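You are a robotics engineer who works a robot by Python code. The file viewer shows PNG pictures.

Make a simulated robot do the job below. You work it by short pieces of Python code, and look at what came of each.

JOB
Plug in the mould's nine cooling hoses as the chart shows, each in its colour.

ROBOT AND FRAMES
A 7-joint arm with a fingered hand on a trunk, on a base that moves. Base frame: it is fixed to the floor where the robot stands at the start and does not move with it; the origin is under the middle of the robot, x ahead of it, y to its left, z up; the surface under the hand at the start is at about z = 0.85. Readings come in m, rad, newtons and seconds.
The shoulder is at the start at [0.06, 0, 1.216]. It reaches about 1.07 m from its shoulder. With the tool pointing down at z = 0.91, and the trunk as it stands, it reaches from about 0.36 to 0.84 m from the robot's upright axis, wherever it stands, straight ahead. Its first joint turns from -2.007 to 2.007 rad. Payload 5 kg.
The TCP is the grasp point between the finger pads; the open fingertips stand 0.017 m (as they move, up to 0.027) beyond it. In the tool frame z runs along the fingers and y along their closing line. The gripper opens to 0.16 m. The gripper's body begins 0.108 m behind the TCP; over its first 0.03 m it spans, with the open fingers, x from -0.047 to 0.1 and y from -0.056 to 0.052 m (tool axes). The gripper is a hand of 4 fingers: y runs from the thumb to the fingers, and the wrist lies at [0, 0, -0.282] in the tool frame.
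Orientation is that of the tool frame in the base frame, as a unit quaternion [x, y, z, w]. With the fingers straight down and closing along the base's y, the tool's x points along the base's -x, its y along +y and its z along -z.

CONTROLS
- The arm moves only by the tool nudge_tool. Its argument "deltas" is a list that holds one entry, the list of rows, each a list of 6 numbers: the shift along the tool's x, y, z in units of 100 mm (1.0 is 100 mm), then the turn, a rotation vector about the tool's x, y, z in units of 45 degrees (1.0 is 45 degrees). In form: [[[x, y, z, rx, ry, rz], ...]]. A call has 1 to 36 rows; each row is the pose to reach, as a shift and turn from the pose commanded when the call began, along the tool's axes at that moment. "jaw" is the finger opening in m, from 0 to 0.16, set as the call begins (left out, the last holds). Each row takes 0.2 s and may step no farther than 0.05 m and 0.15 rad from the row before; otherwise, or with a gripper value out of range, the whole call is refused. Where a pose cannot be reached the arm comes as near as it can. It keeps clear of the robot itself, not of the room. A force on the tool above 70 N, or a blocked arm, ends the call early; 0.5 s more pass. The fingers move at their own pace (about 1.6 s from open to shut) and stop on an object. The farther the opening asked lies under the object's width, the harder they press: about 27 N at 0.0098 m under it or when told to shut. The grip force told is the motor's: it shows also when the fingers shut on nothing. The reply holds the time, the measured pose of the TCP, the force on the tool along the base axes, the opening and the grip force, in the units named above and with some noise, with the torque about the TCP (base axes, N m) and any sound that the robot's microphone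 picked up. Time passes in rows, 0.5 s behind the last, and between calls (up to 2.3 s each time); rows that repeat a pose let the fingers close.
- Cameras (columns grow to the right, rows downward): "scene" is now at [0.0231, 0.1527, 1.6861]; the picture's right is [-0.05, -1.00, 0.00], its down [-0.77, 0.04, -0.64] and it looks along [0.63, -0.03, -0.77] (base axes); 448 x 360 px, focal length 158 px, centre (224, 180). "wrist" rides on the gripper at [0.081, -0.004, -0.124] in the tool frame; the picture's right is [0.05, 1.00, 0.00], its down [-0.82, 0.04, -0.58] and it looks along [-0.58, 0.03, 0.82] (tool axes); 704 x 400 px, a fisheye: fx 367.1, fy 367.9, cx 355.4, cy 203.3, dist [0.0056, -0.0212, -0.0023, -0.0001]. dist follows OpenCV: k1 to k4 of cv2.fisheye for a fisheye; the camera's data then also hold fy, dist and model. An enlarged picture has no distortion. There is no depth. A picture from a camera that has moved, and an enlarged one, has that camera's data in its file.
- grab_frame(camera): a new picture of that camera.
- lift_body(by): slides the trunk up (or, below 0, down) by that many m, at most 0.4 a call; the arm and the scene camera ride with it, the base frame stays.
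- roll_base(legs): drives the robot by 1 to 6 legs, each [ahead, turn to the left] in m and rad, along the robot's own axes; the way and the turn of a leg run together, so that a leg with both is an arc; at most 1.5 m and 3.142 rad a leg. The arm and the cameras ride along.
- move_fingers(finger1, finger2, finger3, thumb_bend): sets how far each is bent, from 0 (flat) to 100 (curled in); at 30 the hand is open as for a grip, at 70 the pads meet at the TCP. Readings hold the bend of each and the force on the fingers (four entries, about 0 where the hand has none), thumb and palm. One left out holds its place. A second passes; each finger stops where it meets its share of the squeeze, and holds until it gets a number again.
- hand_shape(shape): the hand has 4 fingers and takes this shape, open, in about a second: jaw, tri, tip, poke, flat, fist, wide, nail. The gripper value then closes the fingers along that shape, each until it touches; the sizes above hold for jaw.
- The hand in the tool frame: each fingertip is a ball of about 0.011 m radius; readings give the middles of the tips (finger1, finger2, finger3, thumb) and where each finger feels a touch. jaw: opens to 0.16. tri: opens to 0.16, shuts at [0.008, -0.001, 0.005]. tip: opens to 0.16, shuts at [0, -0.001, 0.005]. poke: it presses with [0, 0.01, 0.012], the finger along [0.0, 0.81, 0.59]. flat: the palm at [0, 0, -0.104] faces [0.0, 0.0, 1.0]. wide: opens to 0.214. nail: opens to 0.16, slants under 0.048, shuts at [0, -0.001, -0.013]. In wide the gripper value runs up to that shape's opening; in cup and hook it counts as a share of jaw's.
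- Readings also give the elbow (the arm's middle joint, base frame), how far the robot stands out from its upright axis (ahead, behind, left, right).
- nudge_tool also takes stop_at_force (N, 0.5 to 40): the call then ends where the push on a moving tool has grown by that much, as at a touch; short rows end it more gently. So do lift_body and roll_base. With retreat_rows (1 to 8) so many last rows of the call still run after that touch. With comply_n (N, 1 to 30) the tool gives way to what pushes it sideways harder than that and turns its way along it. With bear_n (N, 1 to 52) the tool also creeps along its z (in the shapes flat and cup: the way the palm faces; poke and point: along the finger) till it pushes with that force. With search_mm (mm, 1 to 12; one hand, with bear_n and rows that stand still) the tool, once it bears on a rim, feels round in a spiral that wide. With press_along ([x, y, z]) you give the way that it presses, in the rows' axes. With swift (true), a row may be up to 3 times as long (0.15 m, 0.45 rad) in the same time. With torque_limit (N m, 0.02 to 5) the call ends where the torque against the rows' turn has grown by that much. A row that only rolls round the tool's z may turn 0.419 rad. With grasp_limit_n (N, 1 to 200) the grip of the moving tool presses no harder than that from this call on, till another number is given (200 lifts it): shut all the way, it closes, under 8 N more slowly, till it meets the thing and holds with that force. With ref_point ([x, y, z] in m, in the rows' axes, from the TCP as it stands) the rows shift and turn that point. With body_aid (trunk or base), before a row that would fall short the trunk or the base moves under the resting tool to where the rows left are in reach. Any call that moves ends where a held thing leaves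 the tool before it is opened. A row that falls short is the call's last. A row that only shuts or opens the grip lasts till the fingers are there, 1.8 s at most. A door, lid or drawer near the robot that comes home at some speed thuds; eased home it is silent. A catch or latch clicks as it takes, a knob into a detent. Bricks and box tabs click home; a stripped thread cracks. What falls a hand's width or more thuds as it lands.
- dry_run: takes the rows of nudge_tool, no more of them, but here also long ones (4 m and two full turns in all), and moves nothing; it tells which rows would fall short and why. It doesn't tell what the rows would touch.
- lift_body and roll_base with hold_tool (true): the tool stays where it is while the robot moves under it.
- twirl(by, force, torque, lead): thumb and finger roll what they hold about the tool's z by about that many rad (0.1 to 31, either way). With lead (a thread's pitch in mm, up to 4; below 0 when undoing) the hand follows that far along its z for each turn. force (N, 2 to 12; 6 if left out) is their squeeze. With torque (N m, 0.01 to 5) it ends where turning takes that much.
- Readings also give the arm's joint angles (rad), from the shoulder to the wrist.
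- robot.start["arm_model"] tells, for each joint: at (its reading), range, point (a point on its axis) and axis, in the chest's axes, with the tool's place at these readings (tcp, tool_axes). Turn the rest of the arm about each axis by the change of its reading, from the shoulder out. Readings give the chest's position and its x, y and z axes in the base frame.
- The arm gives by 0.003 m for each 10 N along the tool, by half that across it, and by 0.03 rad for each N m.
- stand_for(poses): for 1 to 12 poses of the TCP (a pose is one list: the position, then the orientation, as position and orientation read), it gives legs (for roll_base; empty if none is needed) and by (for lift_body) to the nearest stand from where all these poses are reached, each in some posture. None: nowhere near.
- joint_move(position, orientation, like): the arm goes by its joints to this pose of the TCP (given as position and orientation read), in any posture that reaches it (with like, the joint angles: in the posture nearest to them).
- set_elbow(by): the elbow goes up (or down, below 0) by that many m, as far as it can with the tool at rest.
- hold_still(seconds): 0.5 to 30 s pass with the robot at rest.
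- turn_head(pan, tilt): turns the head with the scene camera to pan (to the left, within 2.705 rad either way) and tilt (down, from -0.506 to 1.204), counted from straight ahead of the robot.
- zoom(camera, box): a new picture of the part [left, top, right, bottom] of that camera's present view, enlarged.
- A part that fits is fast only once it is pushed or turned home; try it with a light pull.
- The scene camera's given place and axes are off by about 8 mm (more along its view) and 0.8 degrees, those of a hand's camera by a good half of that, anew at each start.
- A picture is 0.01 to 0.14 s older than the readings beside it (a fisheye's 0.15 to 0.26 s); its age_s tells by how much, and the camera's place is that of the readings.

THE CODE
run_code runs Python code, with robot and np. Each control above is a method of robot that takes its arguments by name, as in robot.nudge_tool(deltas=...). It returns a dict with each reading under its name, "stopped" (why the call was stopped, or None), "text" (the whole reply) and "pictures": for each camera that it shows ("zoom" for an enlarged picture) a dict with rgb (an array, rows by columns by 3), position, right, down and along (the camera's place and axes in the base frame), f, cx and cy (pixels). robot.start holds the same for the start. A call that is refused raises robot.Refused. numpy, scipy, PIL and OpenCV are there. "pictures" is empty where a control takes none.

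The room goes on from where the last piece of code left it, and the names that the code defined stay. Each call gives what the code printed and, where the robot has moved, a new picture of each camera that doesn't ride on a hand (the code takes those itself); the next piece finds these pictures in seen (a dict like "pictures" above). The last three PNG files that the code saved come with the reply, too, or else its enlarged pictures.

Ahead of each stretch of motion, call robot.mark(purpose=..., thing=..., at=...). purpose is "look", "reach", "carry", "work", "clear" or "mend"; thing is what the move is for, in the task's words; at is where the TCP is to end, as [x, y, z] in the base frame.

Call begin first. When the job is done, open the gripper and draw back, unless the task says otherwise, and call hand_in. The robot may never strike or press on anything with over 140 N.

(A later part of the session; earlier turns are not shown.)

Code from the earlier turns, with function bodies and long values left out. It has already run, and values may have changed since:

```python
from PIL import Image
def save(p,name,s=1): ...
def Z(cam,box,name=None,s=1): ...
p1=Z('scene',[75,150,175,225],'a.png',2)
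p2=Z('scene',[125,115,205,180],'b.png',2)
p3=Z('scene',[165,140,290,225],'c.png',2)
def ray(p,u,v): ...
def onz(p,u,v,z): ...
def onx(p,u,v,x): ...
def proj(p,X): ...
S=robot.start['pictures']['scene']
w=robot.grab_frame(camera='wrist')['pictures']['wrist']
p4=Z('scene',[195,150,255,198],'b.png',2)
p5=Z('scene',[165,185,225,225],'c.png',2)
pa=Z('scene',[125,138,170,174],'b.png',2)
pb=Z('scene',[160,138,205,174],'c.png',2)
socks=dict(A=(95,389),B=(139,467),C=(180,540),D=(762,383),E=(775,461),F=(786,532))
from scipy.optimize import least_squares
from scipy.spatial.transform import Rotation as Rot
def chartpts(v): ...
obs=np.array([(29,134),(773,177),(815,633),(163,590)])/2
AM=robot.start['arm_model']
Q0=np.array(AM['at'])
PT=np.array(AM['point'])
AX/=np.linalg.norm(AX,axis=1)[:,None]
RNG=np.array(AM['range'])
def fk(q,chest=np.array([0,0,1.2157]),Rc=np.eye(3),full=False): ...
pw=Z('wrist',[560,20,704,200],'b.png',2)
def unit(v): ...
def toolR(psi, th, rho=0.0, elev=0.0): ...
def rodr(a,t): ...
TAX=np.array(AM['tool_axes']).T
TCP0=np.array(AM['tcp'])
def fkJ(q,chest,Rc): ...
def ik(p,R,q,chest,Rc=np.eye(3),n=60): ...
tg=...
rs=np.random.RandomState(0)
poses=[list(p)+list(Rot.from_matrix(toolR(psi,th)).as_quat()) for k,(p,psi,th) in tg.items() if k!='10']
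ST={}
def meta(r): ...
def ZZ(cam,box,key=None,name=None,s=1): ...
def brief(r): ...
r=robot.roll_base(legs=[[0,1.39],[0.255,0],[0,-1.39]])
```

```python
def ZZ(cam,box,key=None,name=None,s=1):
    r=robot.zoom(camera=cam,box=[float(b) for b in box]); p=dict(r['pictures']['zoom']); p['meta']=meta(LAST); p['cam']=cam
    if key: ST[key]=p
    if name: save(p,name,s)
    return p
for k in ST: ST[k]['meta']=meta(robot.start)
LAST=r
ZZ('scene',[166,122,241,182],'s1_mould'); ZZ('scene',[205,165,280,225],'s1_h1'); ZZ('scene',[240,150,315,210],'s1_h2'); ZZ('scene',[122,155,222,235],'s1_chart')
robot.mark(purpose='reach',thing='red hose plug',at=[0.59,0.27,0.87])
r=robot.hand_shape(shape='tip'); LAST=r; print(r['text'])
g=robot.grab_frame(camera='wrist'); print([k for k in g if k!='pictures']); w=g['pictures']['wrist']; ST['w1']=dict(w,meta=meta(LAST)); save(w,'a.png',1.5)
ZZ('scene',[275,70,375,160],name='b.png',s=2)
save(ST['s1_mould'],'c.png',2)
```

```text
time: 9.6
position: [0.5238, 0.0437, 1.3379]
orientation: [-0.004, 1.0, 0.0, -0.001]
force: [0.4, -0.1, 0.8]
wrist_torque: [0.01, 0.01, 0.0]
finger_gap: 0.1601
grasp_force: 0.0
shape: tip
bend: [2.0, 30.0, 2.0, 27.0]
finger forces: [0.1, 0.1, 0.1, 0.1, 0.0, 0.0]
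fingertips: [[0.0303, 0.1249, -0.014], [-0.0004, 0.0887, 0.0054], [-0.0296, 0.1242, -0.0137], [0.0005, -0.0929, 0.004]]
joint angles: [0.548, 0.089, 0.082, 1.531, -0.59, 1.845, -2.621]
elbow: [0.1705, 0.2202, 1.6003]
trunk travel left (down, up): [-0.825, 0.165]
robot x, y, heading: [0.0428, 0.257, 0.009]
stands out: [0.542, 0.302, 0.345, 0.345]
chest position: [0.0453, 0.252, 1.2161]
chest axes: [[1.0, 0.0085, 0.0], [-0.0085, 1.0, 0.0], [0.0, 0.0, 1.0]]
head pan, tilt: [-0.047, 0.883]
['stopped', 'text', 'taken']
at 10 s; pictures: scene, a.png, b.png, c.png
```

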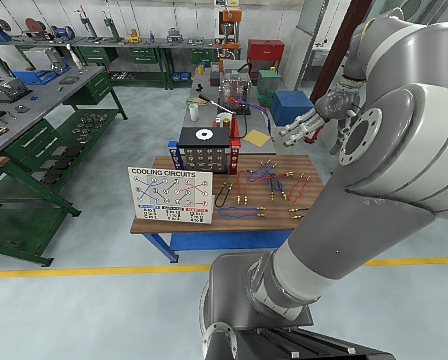

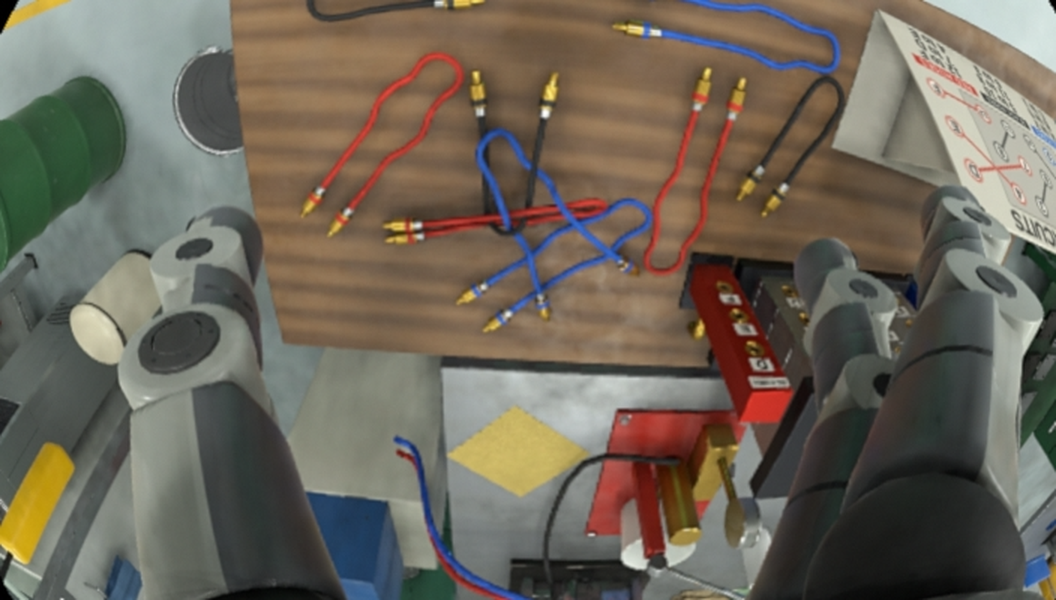

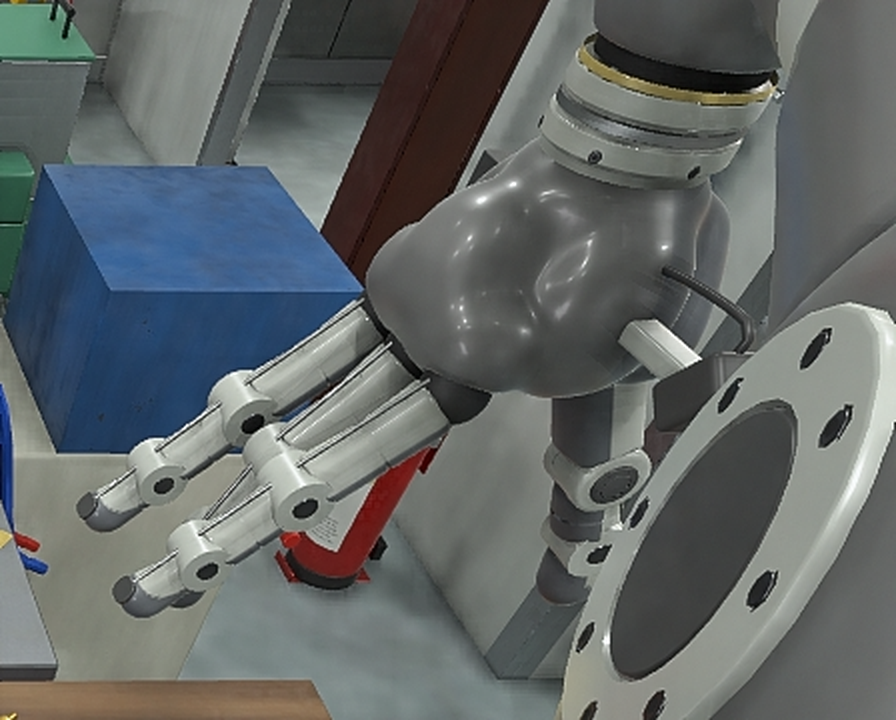

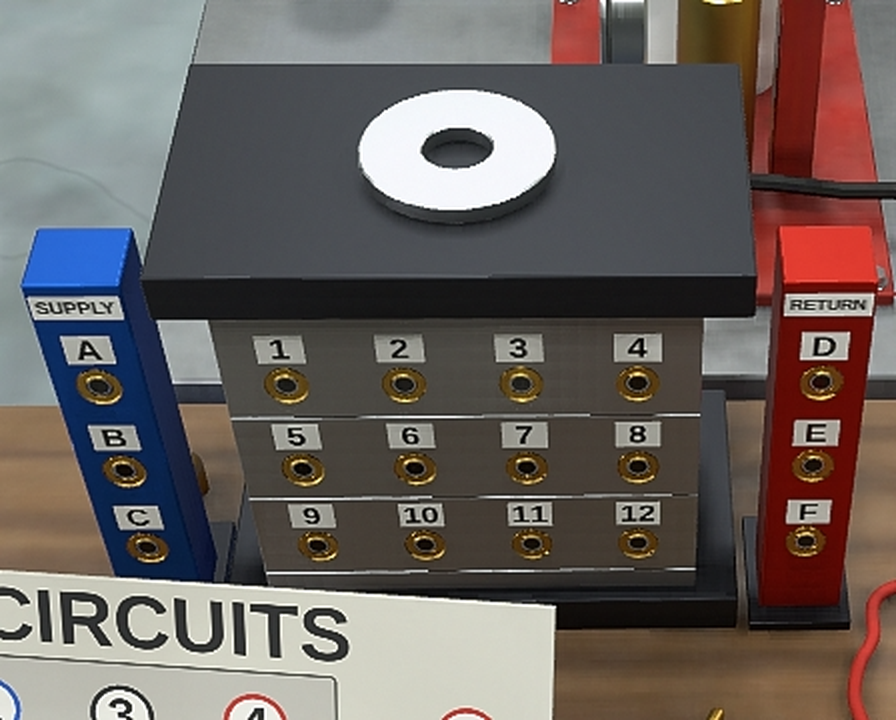

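```python
from PIL import ImageDraw
def poseof(r): return np.array(r['position']),Rot.from_quat(r['orientation']).as_matrix()
p=ZZ('scene',[280,0,448,150])
im=Image.fromarray(p['rgb']).resize((p['rgb'].shape[1]*3,p['rgb'].shape[0]*3),Image.LANCZOS); d=ImageDraw.Draw(im)
P,R=poseof(LAST)
def circ(c,ax,rad):
    a=unit(np.cross(ax,[0.3,0.5,0.1])); b=np.cross(unit(ax),a); t=np.linspace(0,2*np.pi,40)
    return c+rad*(np.outer(np.cos(t),a)+np.outer(np.sin(t),b))
for z,rad,col in ((-0.14,.055,'red'),(-0.19,.04,'yellow'),(-0.21,.04,'lime'),(-0.282,.05,'cyan')):
    uv=proj(p,circ(P+R@[0,0,z],R[:,2],rad))*3; d.line([tuple(x) for x in uv],fill=col,width=1)
pp,RR,J,pts=fkJ(np.array(LAST['joint angles']),np.array(LAST['chest position']),np.array(LAST['chest axes']).T)
print(pp,P,pts)
for f in (0.25,0.5):
    uv=proj(p,circ(pts[5]+(pts[4]-pts[5])*f/0.68,pts[4]-pts[5],0.05))*3; d.line([tuple(x) for x in uv],fill='magenta',width=1)
for X in ([.081,-.004,-.124],[.1,0,-.108],[.1,0,-.138]):
    u,v=proj(p,P+R@X)[0]*3; d.ellipse([u-4,v-4,u+4,v+4],outline='red')
im.save('a.png')
ZZ('wrist',[420,20,560,160],'w1_h1',name='b.png',s=1.5)
ZZ('wrist',[190,20,450,240],'w1_h2',name='c.png',s=1.5)
ZZ('wrist',[440,160,560,290],'w1_post')
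```

```text
[0.5237 0.0433 1.3366] [0.5238 0.0437 1.3379] [[0.1053 0.2525 1.1162]
 [0.1053 0.2525 1.2162]
 [0.1141 0.2472 1.3318]
 [0.1701 0.2174 1.598 ]
 [0.2844 0.1608 1.6314]
 [0.524  0.0429 1.6183]
 [0.5239 0.043  1.5483]]
at 10 s; pictures: a.png, b.png, c.png
```

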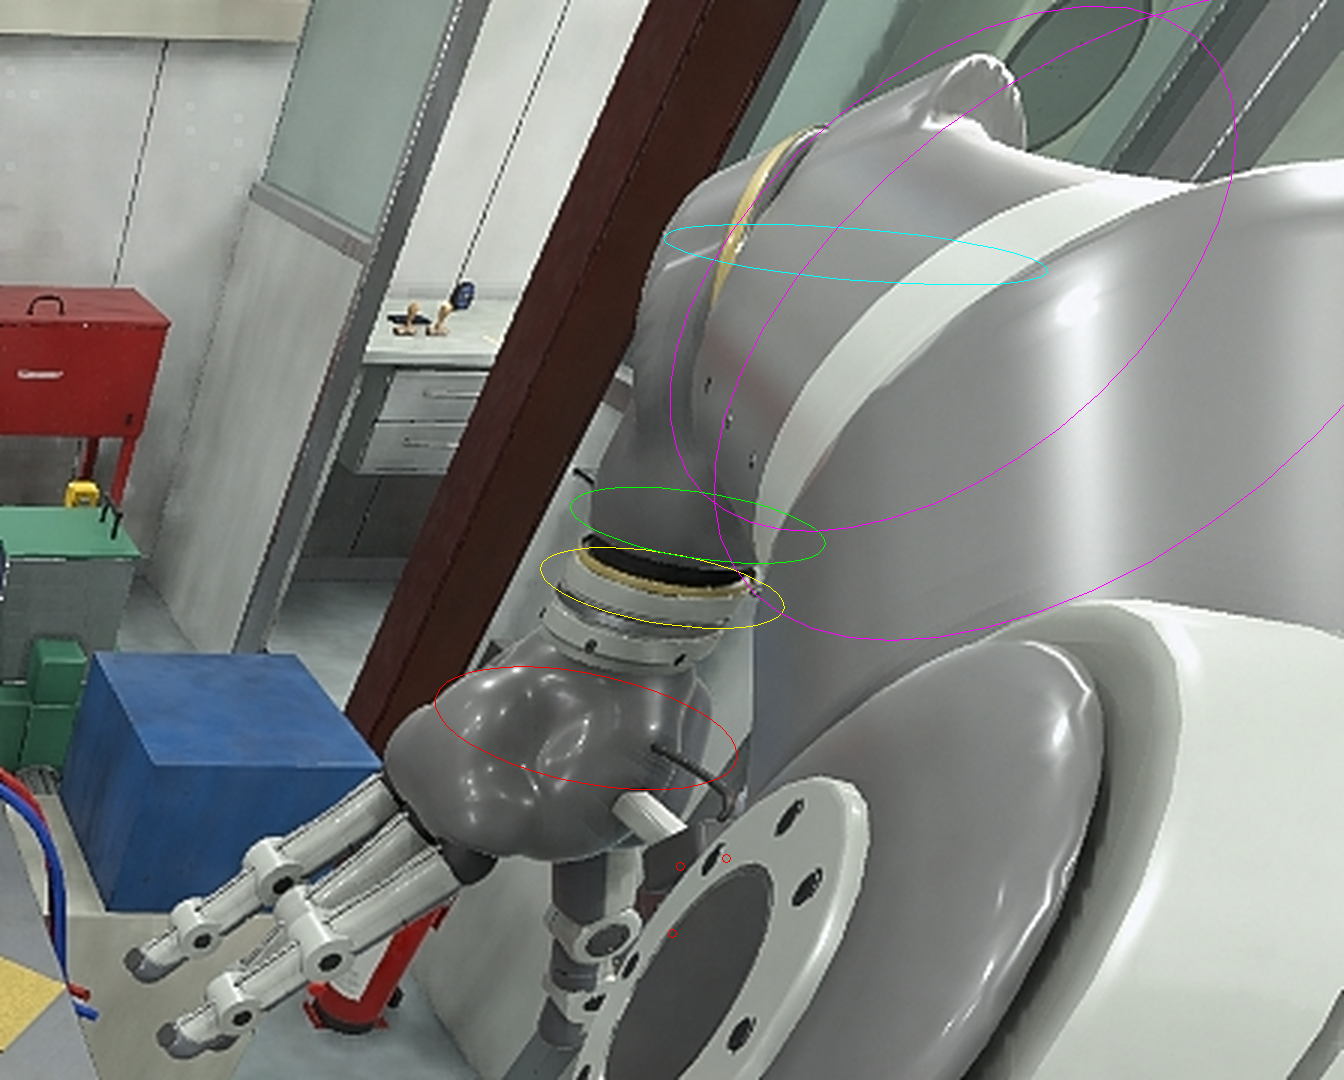

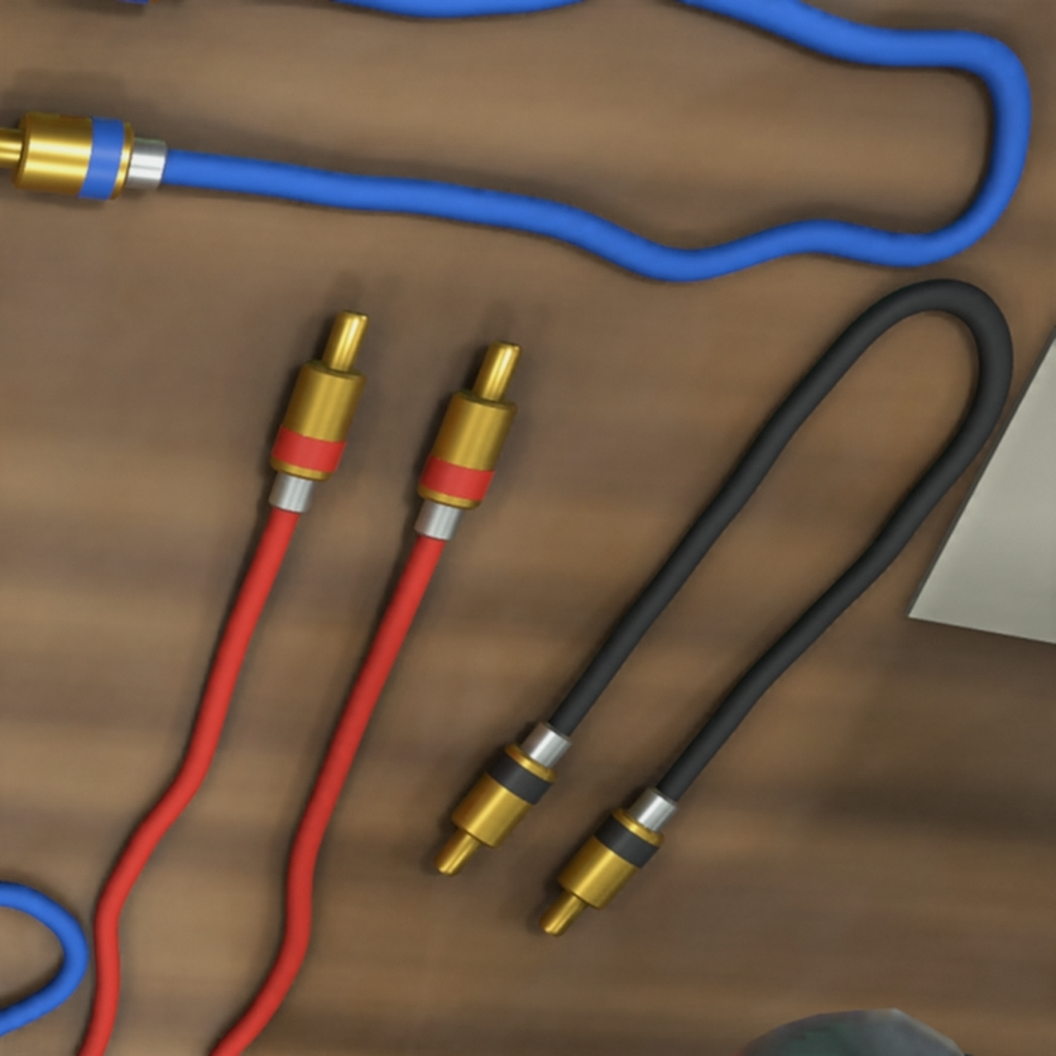

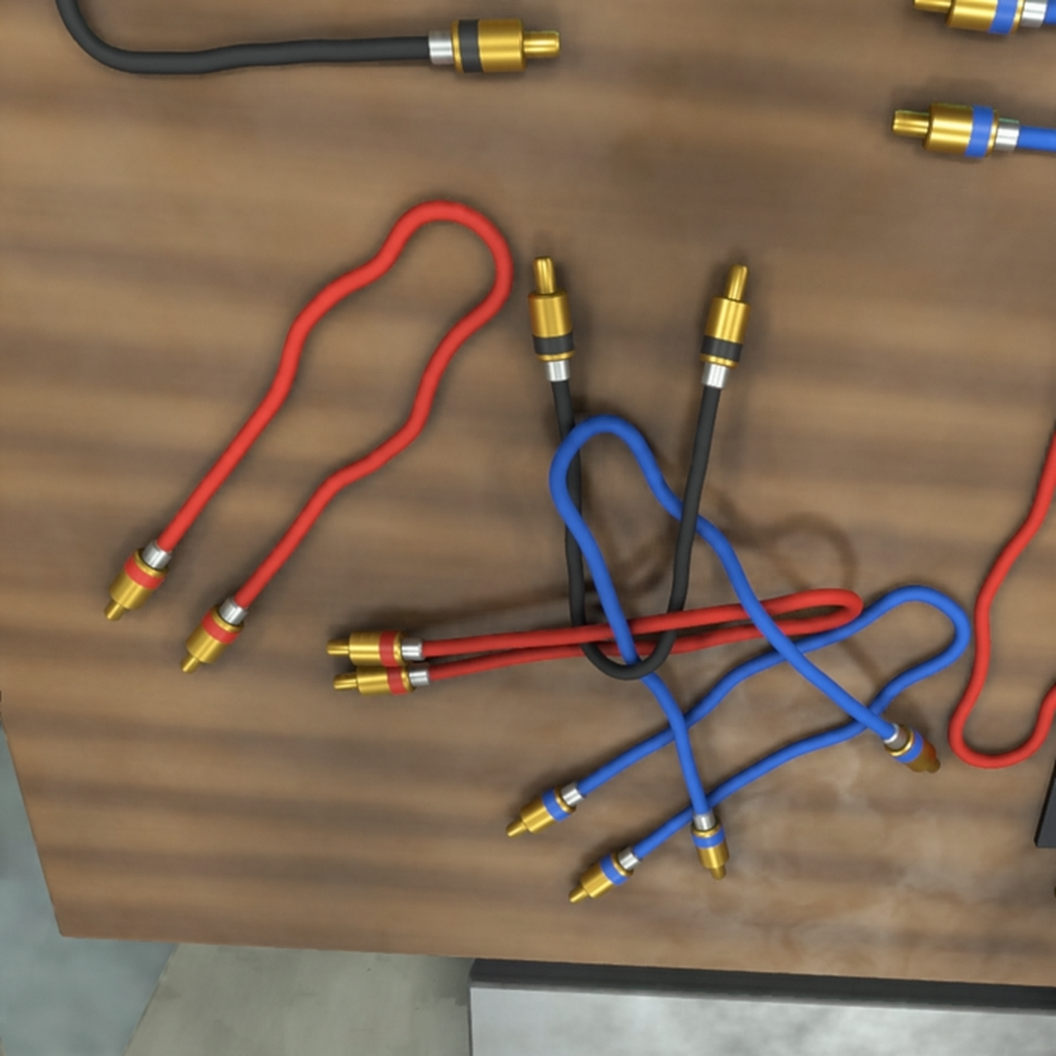

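```python
from scipy.spatial.transform import Slerp
from scipy.interpolate import CubicSpline, PchipInterpolator
ZT=0.85
ENV={'face':np.array([0.82,0.4985,0.975]),'yaw':np.radians(-1.5)}
def boxes():
    Rm=Rot.from_euler('z',ENV['yaw']).as_matrix(); o=ENV['face']; B={}
    def mb(n,x0,x1,y0,y1,z0,z1): B[n]=(o+Rm@np.array([(x0+x1)/2,(y0+y1)/2,0])+[0,0,(z0+z1)/2-o[2]],Rm,np.array([x1-x0,y1-y0,z1-z0])/2)
    mb('mould',0.002,0.15,-0.125,0.125,ZT,1.09); mb('top',-0.010,0.16,-0.147,0.147,1.078,1.106); mb('mbase',-0.010,0.16,-0.147,0.147,ZT,ZT+0.028)
    mb('postR',0.002,0.045,-0.209,-0.164,ZT,1.10); mb('postL',0.002,0.045,0.164,0.209,ZT,1.10)
    B['table']=(np.array([0.69,0.31,ZT-0.05]),np.eye(3),np.array([0.3,0.62,0.05]))
    x,y,yaw,w_,h,lean=CHART
    e=np.array([-np.sin(yaw),np.cos(yaw),0]); n=np.array([np.cos(yaw),np.sin(yaw),0]); u=n*np.sin(lean)+np.array([0,0,np.cos(lean)]); b=np.array([x,y,ZT+.003])
    B['chart']=(b+e*w_/2+u*h/2+np.cross(e,u)*0.002,np.stack([np.cross(e,u),e,u],1),np.array([0.003,w_/2,h/2]))
    for f,nm in((0.17,'gusR'),(0.83,'gusL')): B[nm]=(b+e*w_*f+n*0.125+[0,0,0.07],np.stack([n,e,[0,0,1]],1),np.array([0.04,0.002,0.07]))
    return B
CHART=np.array([0.4415,0.4625,-0.121,0.4361,0.3023,0.529])
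def chain(pts,rads,n=4):
    out=[]
    for i in range(len(pts)-1):
        for f in np.linspace(0,1,n,endpoint=False): out.append(np.r_[np.array(pts[i])*(1-f)+np.array(pts[i+1])*f,rads[i]*(1-f)+rads[i+1]*f])
    out.append(np.r_[pts[-1],rads[-1]]); return np.array(out)
def handsph(g=0.018):
    H={}; y=g/2+0.010
    H['f2']=chain([[0,y,.006],[0,y+.014,-.016],[0,y*.5+.037,-.05],[0,.043,-.108]],[.011,.0125,.014,.014])
    H['th']=chain([[0,-y-.002,.004],[0,-y-.016,-.018],[0,-y*.5-.038,-.05],[0,-.04,-.108]],[.011,.013,.015,.016])
    H['f1']=chain([[.03,.1245,-.014],[.03,.085,-.06],[.03,.043,-.108]],[.011,.014,.014]); H['f3']=H['f1']*[-1,1,1,1]
    H['palm']=np.array([[x,yy,z,.025] for x in(-.025,0,.025) for yy in(-.032,0,.032) for z in(-.125,-.142)])
    H['cam']=np.array([[x,yy,z,.012] for x in(.07,.088) for yy in(-.014,.006) for z in(-.12,-.135)])
    H['wr']=chain([[0,0,-.165],[0,0,-.21],[0,0,-.25],[0,0,-.282]],[.033,.033,.048,.06],2)
    return H
def clear(P,R,g=0.018,pts=None,skip=(),B=None,extra=None):
    B=B or boxes(); H={k:np.c_[P+v[:,:3]@R.T,v[:,3]] for k,v in handsph(g).items()}
    if pts is not None: H['fore']=chain([pts[5],pts[4],pts[3]],[.06,.062,.08],6)
    res=[]
    for hk,s in H.items():
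        for bk,(c,Rb,h) in B.items():
            if (hk,bk) in skip or bk in skip: continue
            l=np.abs((s[:,:3]-c)@Rb)-h; dist=np.linalg.norm(np.maximum(l,0),axis=1)+np.minimum(l.max(1),0)-s[:,3]
            res.append((round(float(dist.min()),4),hk,bk))
        for ek,es in (extra or {}).items():
            dist=np.linalg.norm(s[:,None,:3]-es[None,:,:3],axis=2)-s[:,None,3]-es[None,:,3]
            res.append((round(float(dist.min()),4),hk,ek))
    return sorted(res)
def path(wps,v=0.04,wv=0.125,start=None,blend=0.25,nmin=2):
    # smooth rows through waypoints [(p,R),...]; corners rounded, eased start and end
    P0,R0=start or poseof(LAST); Ps=[P0]+[np.array(x[0],float) for x in wps]; Rs=[R0]+[x[1] for x in wps]
    L=[max(np.linalg.norm(Ps[i+1]-Ps[i])/v,Rot.from_matrix(Rs[i].T@Rs[i+1]).magnitude()/wv,1e-3) for i in range(len(wps))]
    T=np.r_[0,np.cumsum(L)]; sl=Slerp(T,Rot.from_matrix(Rs)); Ps=np.array(Ps)
    n=max(nmin,int(np.ceil(T[-1]+(1.5 if T[-1]>1 else 0)))); 
    wgt=np.minimum(1,np.minimum((np.arange(n)+1)*0.45,(n-np.arange(n))*0.4)); ts=np.cumsum(wgt)/wgt.sum()*T[-1]
    out=[]
    for t in ts:
        t=min(t,T[-1]); h=min(blend*4,t,T[-1]-t)*0.999; tt=np.clip(t+np.linspace(-h,h,5),0,T[-1])
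        out.append((np.array([np.interp(tt,T,Ps[:,k]).mean() for k in range(3)]),sl(tt).mean().as_matrix()))
    return out
def rowsof(poses,start=None):
    P0,R0=start or poseof(LAST); rows=[]; prev=np.zeros(3)
    for P,R in poses:
        rv=Rot.from_matrix(R0.T@R).as_rotvec(); a=np.linalg.norm(rv)
        if a>1e-6:
            alt=rv*(1-2*np.pi/a)
            if np.linalg.norm(alt-prev)<np.linalg.norm(rv-prev): rv=alt
        prev=rv; rows.append([float(x) for x in np.r_[R0.T@(P-P0)/0.1,rv/(np.pi/4)]])
    return rows
def check(poses,g=0.018,skip=(),extra=None,verbose=True):
    q=np.array(LAST['joint angles']); ch=np.array(LAST['chest position']); Rc=np.array(LAST['chest axes']).T; B=boxes(); worst={}; emax=0
    for i,(P,R) in enumerate(poses):
        q,e,pts=ik(P,R,q,ch,Rc); emax=max(emax,e)
        for dd,hk,bk in clear(P,R,g,pts,skip,B,extra)[:6]:
            if (hk,bk) not in worst or dd<worst[hk,bk][0]: worst[hk,bk]=(dd,i)
    o=sorted((v[0],k,v[1]) for k,v in worst.items())[:6]
    if verbose: print(len(poses),'rows; ik err %.4f'%emax,'q',np.round(q,2),'\n  clear:',o)
    return o
def dry(poses):
    r=robot.dry_run(deltas=[rowsof(poses[:36])]); print('dry:',r['text'][:600])
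def go(poses,jaw=None,quiet=False,**kw):
    global LAST
    st=poseof(LAST)
    for i in range(0,len(poses),36):
        a=dict(deltas=[rowsof(poses[i:i+36],st)],**kw)
        if jaw is not None and i==0: a['jaw']=float(jaw)
        r=robot.nudge_tool(**a); LAST=r; st=poses[min(i+35,len(poses)-1)]
        if r['stopped']: break
    if not quiet: brief(r); P,R=poseof(r); print('  err mm',np.round((P-poses[-1][0])*1000,1),'deg %.2f'%np.degrees(Rot.from_matrix(R.T@poses[-1][1]).magnitude()))
    return r
p=ST['w1_h1']
for n,uv in dict(R1R_tip=(354,316),R1R_rear=(285,508),R1L_tip=(506,347),R1L_rear=(432,536),K1R_tip=(445,868),K1R_rear=(558,731),K1L_tip=(549,929),K1L_rear=(665,794)).items(): print(n,onz(p,uv[0]/1.5,uv[1]/1.5,0.859))
G=np.array([0.597,0.29,0.865]); Rg=toolR(-184,60)
Ph=G-Rg[:,2]*0.09
pp=path([([0.53,0.14,1.17],toolR(-92,78)),(Ph+[0,-0.01,0.04],toolR(-175,62)),(Ph,Rg)],wv=0.135)
check(pp,0.03); dry(pp)
```

```text
R1R_tip [0.5349 0.2382 0.859 ]
R1R_rear [0.5854 0.2319 0.859 ]
R1L_tip [0.54   0.2816 0.859 ]
R1L_rear [0.5905 0.2758 0.859 ]
K1R_tip [0.6905 0.309  0.859 ]
K1R_rear [0.6447 0.3303 0.859 ]
K1L_tip [0.7091 0.3484 0.859 ]
K1L_rear [0.6623 0.3696 0.859 ]
26 rows; ik err 0.0002 q [ 0.03  0.98  0.09  1.25 -0.54  1.71  1.18] 
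  clear: [(0.0183, ('cam', 'postR'), 25), (0.0305, ('wr', 'postR'), 25), (0.0341, ('fore', 'postR'), 25), (0.0488, ('cam', 'top'), 22), (0.0511, ('wr', 'top'), 25), (0.0526, ('fore', 'top'), 25)]
dry: every row is in reach
fingertips at the last pose, as now bent (base frame): [[0.666, 0.16, 0.94], [0.633, 0.196, 0.937], [0.614, 0.164, 0.97], [0.646, 0.379, 0.939]]
at 10 s; pictures: scene
```

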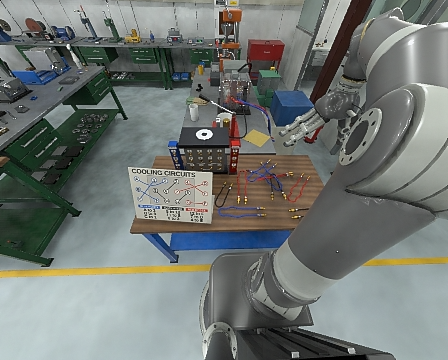

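```python
save(ST['w1_post'],'a.png',1); save(ST['s1_h1'],'b.png',2); save(ST['s1_h2'],'c.png',2)
```

```text
at 10 s; pictures: a.png, b.png, c.png
```

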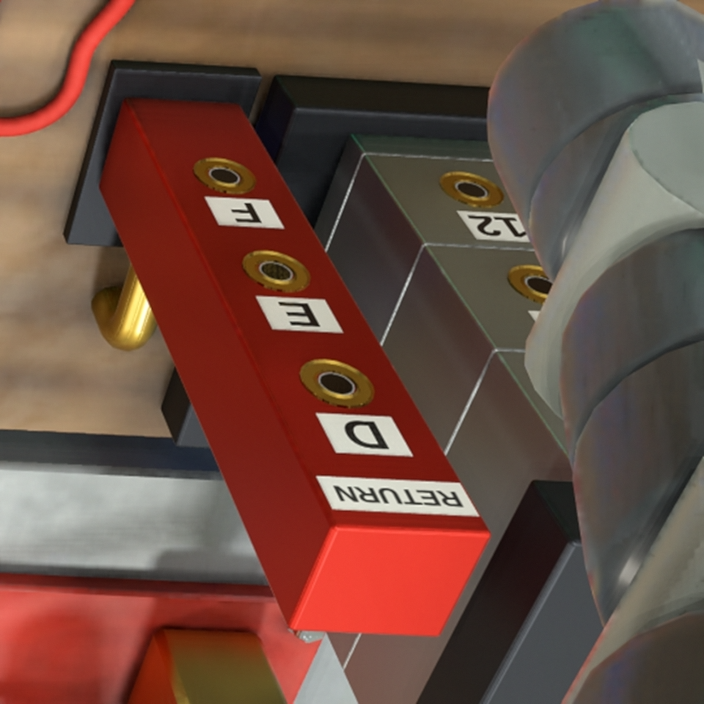

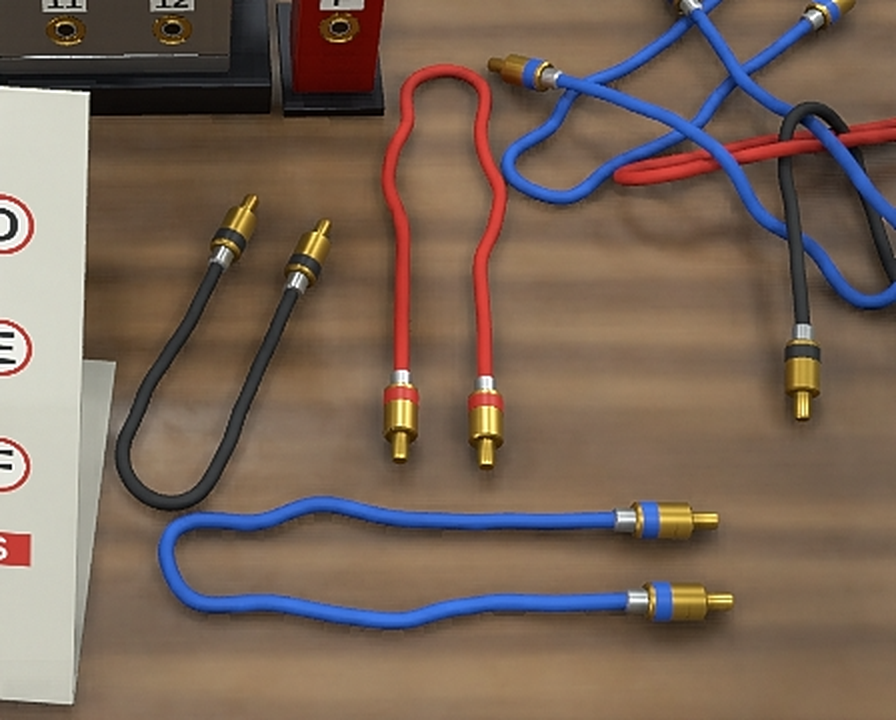

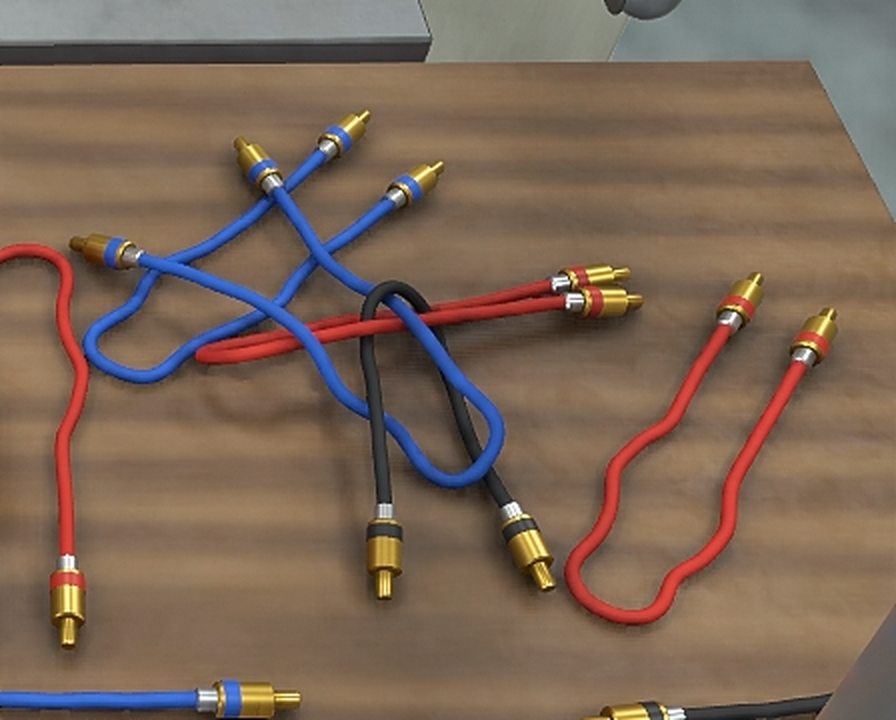

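```python
for k,pp_ in dict(p1=p1,p2=p2,p3=p3,p4=p4,p5=p5,pa=pa,pb=pb).items(): ST[k]=dict(pp_,cam='scene',meta=meta(robot.start))
ST['pw']=dict(pw,cam='wrist'); ST['w0']['cam']='wrist'; ST['w1']['cam']='wrist'
CAL={'scene':np.zeros(6),'wrist':np.zeros(6)}
def cal(p,c=None):
    c=CAL[p['cam']] if c is None else c
    Rc=np.stack([p['right'],p['down'],p['along']],1); U,_,Vt=np.linalg.svd(Rc); Rc=U@Vt
    R2=Rc@Rot.from_rotvec(c[3:]).as_matrix(); q=dict(p); q['position']=np.array(p['position'])+Rc@c[:3]; q['right'],q['down'],q['along']=R2.T; return q
OBS=[]
def ob(key,s,**kw):
    for n,uv in kw.items(): OBS.append((key,n,(np.array(uv,float)+0.5)/s-0.5))
for k,uv in socks.items(): ob('p2',2,**{'S'+k:uv})
ob('s1_mould',2,SA=(99,386),SB=(124,470),SC=(147,547),SD=(822,382),SE=(813,465),SF=(805,540),S1=(286,385),S2=(404,384),S3=(521,383),S4=(637,383),S5=(302,468),S6=(414,468),S7=(526,467),S8=(637,466),S9=(317,545),S10=(425,544),S11=(531,543),S12=(637,542))
ob('w1_post',1,SF=(223,176),SE=(276,271),SD=(337,384),S12=(470,189),postTL=(490,533),postTR=(332,527),postbaseR=(112,64),postbaseL=(259,70))
ob('s1_mould',2,postTL=(779,285),postTR=(879,285))
ob('p2',2,postTL=(704,290),postTR=(799,290))
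ob('w1_h1',1.5,R1Rt=(354,316),R1Rr=(285,508),R1Lt=(506,347),R1Lr=(432,536),K1Rt=(445,868),K1Rr=(558,731),K1Lt=(549,929),K1Lr=(665,794),chartB=(909,616))
ob('s1_h1',2,R1Rt=(487,464),R1Rr=(485,378),R1Lt=(400,458),R1Lr=(402,372),K1Rt=(325,223),K1Rr=(294,287),K1Lt=(252,198),K1Lr=(219,262),chartB=(116,361),B1at=(718,519),B1ar=(617,520),B1bt=(733,600),B1br=(629,600),K3Lt=(801,416))
ob('p5',2,R1Rt=(577,263),R1Rr=(596,159),R1Lt=(473,258),R1Lr=(493,152),B1at=(850,328),B1ar=(724,330),B1bt=(850,425),B1br=(720,427),chartB=(146,143))
ob('w1_h2',1.5,B1at=(896,122),B1ar=(1016,137),K3Lt=(739,268),K3Rt=(543,260),R2Rt=(110,614),R2Lt=(187,667),B2at=(510,832),B2bt=(573,898),R3at=(330,648),R3bt=(337,683),tabBR=(62,936),K2at=(557,43))
ob('s1_h2',2,K3Lt=(384,596),K3Rt=(546,585),R2Rt=(830,312),R2Lt=(757,276),B2at=(440,165),B2bt=(367,114),R3at=(640,300),R3bt=(628,273),tabBR=(809,61),B1at=(298,699))
ob('p4',2,K3Lt=(533,667),K3Rt=(735,654),B2at=(698,149),B2bt=(619,87))
ob('p3',2,R2Rt=(764,281),R2Lt=(727,260),R3at=(653,274),R3bt=(649,259),tabBR=(785,137),K2at=(573,520),K1Lt=(166,322),K1Rt=(207,337))
ob('w0_h1',1,K3Lt=(623,76),K3Rt=(467,72),R2Rt=(49,349),R2Lt=(100,389),B2at=(335,516),B2bt=(374,567),R3at=(220,373),R3bt=(220,399))
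ob('w0_h2',1,B1bt=(322,351),B1at=(297,412),K2at=(133,376),R1Rt=(409,465),R1Lt=(457,474),chartB=(570,552),K3Lt=(197,483),K3Rt=(98,480))
ob('pw',2,chartB=(451,988),chartTR=(1194,1180),chartBR=(785,568),SC=(746,1359))
ob('p1',2,chartTR=(773,177),chartBR=(815,633))
ob('s1_mould',2,chartTR=(556,606)); ob('s1_h1',2,chartTR=(89,92),chartBR=(75,704))
NAMES=dict(zip('A 1 2 3 4 D B 5 6 7 8 E C 9 10 11 12 F'.split(),[(i%6,i//6) for i in range(18)]))
def sockpos(n,m):
    c,r_=NAMES[n]; x,y,z,yaw,dy,dz,dp,dx=m
    yy=[dp,1.5*dy,.5*dy,-.5*dy,-1.5*dy,-dp][c]
    return np.array([x,y,z])+Rot.from_euler('z',yaw).apply([dx if c in(0,5) else 0,yy,(1-r_)*dz])
MO=np.array([0.82,0.4985,0.975,-0.03,0.06,0.06,0.185,0.0]); PTS={}
ONTABLE=['R1Rt','R1Rr','R1Lt','R1Lr','K1Rt','K1Rr','K1Lt','K1Lr','B1at','B1ar','B1bt','B1br','R2Rt','R2Lt','K2at']
def BA(ztprior=(0.85,0.02),show=True):
    global MO,ZT
    cnt={}
    for k,n,uv in OBS: cnt[n]=cnt.get(n,0)+1
    O=[o for o in OBS if o[1][0]=='S' or cnt[o[1]]>1]
    names=sorted({o[1] for o in O if o[1][0]!='S'}); keys=sorted({o[0] for o in O})
    for k,n,uv in O:
        if n in names and n not in PTS: PTS[n]=onz(cal(ST[k]),*uv,0.87)
    grp=sorted({tuple(np.round(ST[k]['position'],3)) for k in keys}); gi={k:grp.index(tuple(np.round(ST[k]['position'],3))) for k in keys}
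    x0=np.r_[CAL['scene'],CAL['wrist'],MO,ZT,np.concatenate([PTS[n] for n in names]),np.zeros(6*len(grp))]
    bykey={k:[o for o in O if o[0]==k] for k in keys}
    def res(x,det=False):
        c={'scene':x[:6],'wrist':x[6:12]}; m=x[12:20]; zt=x[20]; X=dict(zip(names,x[21:21+3*len(names)].reshape(-1,3))); dg=x[21+3*len(names):].reshape(-1,6); out=[]; D=[]
        for n in NAMES: X['S'+n]=sockpos(n,m)
        for k in keys:
            p=cal(ST[k],c[ST[k]['cam']]+dg[gi[k]]); XX=np.array([X[o[1]] for o in bykey[k]]); e=(proj(p,XX)-np.array([o[2] for o in bykey[k]]))
            dist=np.linalg.norm(XX-p['position'],axis=1)[:,None]; sig=np.where([[o[1][0]=='S'] for o in bykey[k]],0.6,1.2)+0.0002*p['f']/dist
            out.append((e/sig).ravel()); D+=[(k,o[1],np.round(ee,1)) for o,ee in zip(bykey[k],e) if np.abs(ee).max()>2.5]
        out+=[x[:3]/[.005,.005,.009],x[3:6]/.009,x[6:9]/[.003,.003,.005],x[9:12]/.005,[(zt-ztprior[0])/ztprior[1]],[(X[n][2]-zt-0.009)/0.001 for n in ONTABLE if n in X],(dg/[.0004,.0004,.0004,.001,.001,.001]).ravel()]
        return D if det else np.concatenate(out)
    r=least_squares(res,x0,loss='soft_l1',x_scale=0.01); x=r.x; sd=np.sqrt(np.diag(np.linalg.inv(r.jac.T@r.jac)))
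    CAL['scene'],CAL['wrist'],MO,ZT=x[:6],x[6:12],x[12:20],x[20]; PTS.update(zip(names,x[21:21+3*len(names)].reshape(-1,3)))
    ENV['face']=MO[:3].copy(); ENV['yaw']=MO[3]
    if show: print('cost',r.cost,len(r.fun),'\nscene',x[:6],'\nwrist',x[6:12],sd[6:12],'\nmould',MO,sd[12:20],'\nZT',ZT,sd[20]); print(res(x,True))
BA()
for n,v in PTS.items(): print(n,v)
```

```text
cost 22.38343628904967 326 
scene [-0.0016  0.0001 -0.0096 -0.0168  0.016  -0.0148] 
wrist [-0.0006  0.      0.0021 -0.0014  0.0026 -0.0007] [0.0028 0.0027 0.0052 0.0036 0.0022 0.0027] 
mould [ 0.7906  0.4833  0.9733 -0.0048  0.0599  0.06    0.1844  0.    ] [0.0049 0.0037 0.0051 0.0037 0.0003 0.0004 0.0008 0.0004] 
ZT 0.8506891695264871 0.005019667719201041
[('p2', 'postTR', array([-3.7, -0.4]))]
postTL [0.7927 0.3234 1.0949]
postTR [0.7903 0.2746 1.0975]
R1Rt [0.5368 0.2388 0.8595]
R1Rr [0.5872 0.2327 0.8597]
R1Lt [0.5417 0.2822 0.8594]
R1Lr [0.5922 0.2765 0.8597]
K1Rt [0.6917 0.3099 0.8595]
K1Rr [0.6461 0.3307 0.8599]
K1Lt [0.7103 0.3495 0.8594]
K1Lr [0.6637 0.3702 0.8598]
chartB [0.6072 0.4265 0.8531]
B1at [0.5023 0.1284 0.8599]
B1ar [0.504  0.1788 0.8595]
B1bt [0.4585 0.1296 0.86  ]
B1br [0.4596 0.1801 0.8598]
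K3Lt [0.5632 0.0698 0.8548]
K3Rt [ 0.5647 -0.016   0.8582]
R2Rt [ 0.7462 -0.236   0.8597]
R2Lt [ 0.7744 -0.2025  0.8596]
B2at [ 0.8697 -0.035   0.8591]
B2bt [0.9149 0.0011 0.8595]
R3at [ 0.7596 -0.1271  0.8573]
R3bt [ 0.7787 -0.1251  0.8591]
tabBR [ 0.9741 -0.3144  0.8467]
K2at [ 0.4836 -0.0097  0.8599]
chartTR [0.5668 0.4308 1.1147]
chartBR [0.4169 0.4462 0.8571]
at 10 s; pictures: none, as the robot has not moved
```

```python
r=least_squares(lambda v:np.r_[(proj(cal(ST['p1']),chartpts(v))-obs).ravel(),(chartpts(v)[1]-PTS['chartTR'])*700],CHART); CHART=r.x; print(CHART,r.fun,chartpts(CHART))
def boxes():
    Rm=Rot.from_euler('z',ENV['yaw']).as_matrix(); o=ENV['face']; B={}
    def mb(n,x0,x1,y0,y1,z0,z1): B[n]=(o+Rm@np.array([(x0+x1)/2,(y0+y1)/2,0])+[0,0,(z0+z1)/2-o[2]],Rm,np.array([x1-x0,y1-y0,z1-z0])/2)
    mb('mould',0.001,0.15,-0.125,0.125,ZT,1.09); mb('top',-0.010,0.16,-0.147,0.147,1.076,1.104); mb('mbase',-0.010,0.16,-0.147,0.147,ZT,ZT+0.026)
    mb('postR',0.001,0.047,-0.209,-0.160,ZT,1.098); mb('postL',0.001,0.047,0.160,0.209,ZT,1.098)
    B['table']=(np.array([0.68,0.29,ZT-0.05]),np.eye(3),np.array([0.3,0.605,0.05]))
    x,y,yaw,w_,h,lean=CHART
    e=np.array([-np.sin(yaw),np.cos(yaw),0]); n=np.array([np.cos(yaw),np.sin(yaw),0]); u=n*np.sin(lean)+np.array([0,0,np.cos(lean)]); b=np.array([x,y,ZT+.003])
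    B['chart']=(b+e*w_/2+u*h/2+np.cross(e,u)*0.002,np.stack([np.cross(e,u),e,u],1),np.array([0.003,w_/2,h/2]))
    for f,nm in((0.17,'gusR'),(0.83,'gusL')): B[nm]=(b+e*w_*f+n*0.125+[0,0,0.08],np.stack([n,e,[0,0,1]],1),np.array([0.04,0.002,0.08]))
    return B
PIN=np.array([0,-0.001,0.005])   # pinch centre in the tool frame
a=unit((PTS['R1Rt']-PTS['R1Rr'])*[1,1,0]); psi=np.degrees(np.arctan2(a[1],a[0])); print(psi)
Rg=toolR(psi,59,1); G=PTS['R1Rt']-a*0.034; G[2]=ZT+0.0115; G=G-Rg@PIN
Ph=G+[0,0,0.06]
pp=path([([0.52,0.12,1.16],toolR(-95,78)),(Ph+[-0.005,-0.01,0.06],toolR(-178,62)),(Ph,Rg)],wv=0.135)
check(pp,0.03); dry(pp); print(clear(G,Rg,0.03)[:5])
robot.mark(purpose='reach',thing='red hose plug',at=[float(x) for x in G])
go(pp,jaw=0.03); print(LAST['fingertips'],LAST['bend'])
def W(key=None,name=None,s=1.5):
    p=dict(robot.grab_frame(camera='wrist')['pictures']['wrist'],cam='wrist',meta=meta(LAST))
    if key: ST[key]=p
    if name: save(p,name,s)
    return p
W('w2','a.png')
```

```text
[ 0.4175  0.4461 -0.1063  0.4205  0.3006  0.525 ] [-0.4076 -0.6688 -1.0933  0.2651  0.8217  0.5106  0.5053  0.0563  0.3643 -0.4572 -1.1455] [[0.6119 0.8483 1.1131]
 [0.5673 0.4301 1.1131]
 [0.4175 0.4461 0.853 ]
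 [0.4621 0.8642 0.853 ]]
173.13890174662362
27 rows; ik err 0.0002 q [ 0.11  0.87  0.07  1.54 -0.47  1.51  1.23] 
  clear: [(0.0546, ('fore', 'postR'), 26), (0.0546, ('wr', 'postR'), 26), (0.0601, ('f2', 'table'), 26), (0.0609, ('th', 'table'), 26), (0.0635, ('f1', 'table'), 26), (0.0717, ('cam', 'postR'), 26)]
dry: every row is in reach
fingertips at the last pose, as now bent (base frame): [[0.591, 0.106, 0.925], [0.559, 0.144, 0.922], [0.54, 0.112, 0.955], [0.582, 0.325, 0.921]]
[(0.0001, 'f2', 'table'), (0.0009, 'th', 'table'), (0.0035, 'f1', 'table'), (0.0312, 'wr', 'postR'), (0.0344, 'f3', 'table')]
t 15.5 pos [0.5737, 0.2325, 0.9263] F [0.0, 0.4, 1.1] T [0.0, -0.01, 0.0] gap 0.0302 gf 0.0 q [0.091, 0.876, 0.042, 1.536, -0.452, 1.513, 1.213] stopped None
  > joints allow a turn about the tool's z of: [3.491, -4.538]
  err mm [ 0.7 -1.  -0.2] deg 0.25
[[0.0304, 0.1236, -0.0154], [0.0005, 0.0264, 0.0059], [-0.0296, 0.1191, -0.0086], [0.0007, -0.0283, 0.0041]] [2.0, 62.0, 5.0, 62.0]
at 16 s; pictures: scene, a.png
```

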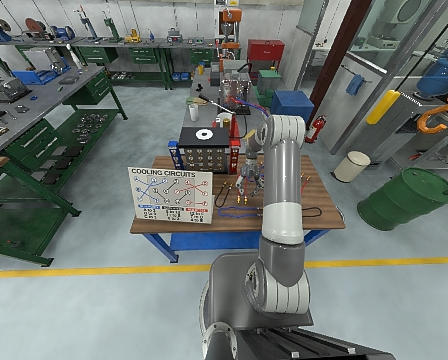

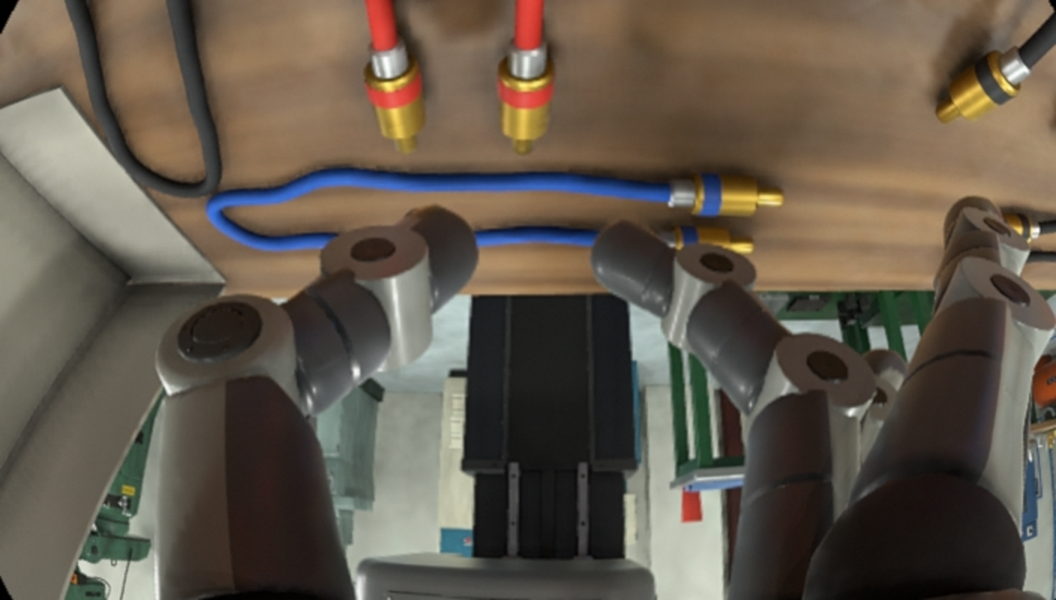

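```python
ZZ('wrist',[230,0,390,130],'w2_a','a.png',1.5)
ZZ('wrist',[430,20,704,190],'w2_b','b.png',1.5)
ZZ('scene',[215,140,290,200],name='c.png',s=2)
print(ST['w2_a']['f'])
```

```text
1392.0
at 16 s; pictures: a.png, b.png, c.png
```

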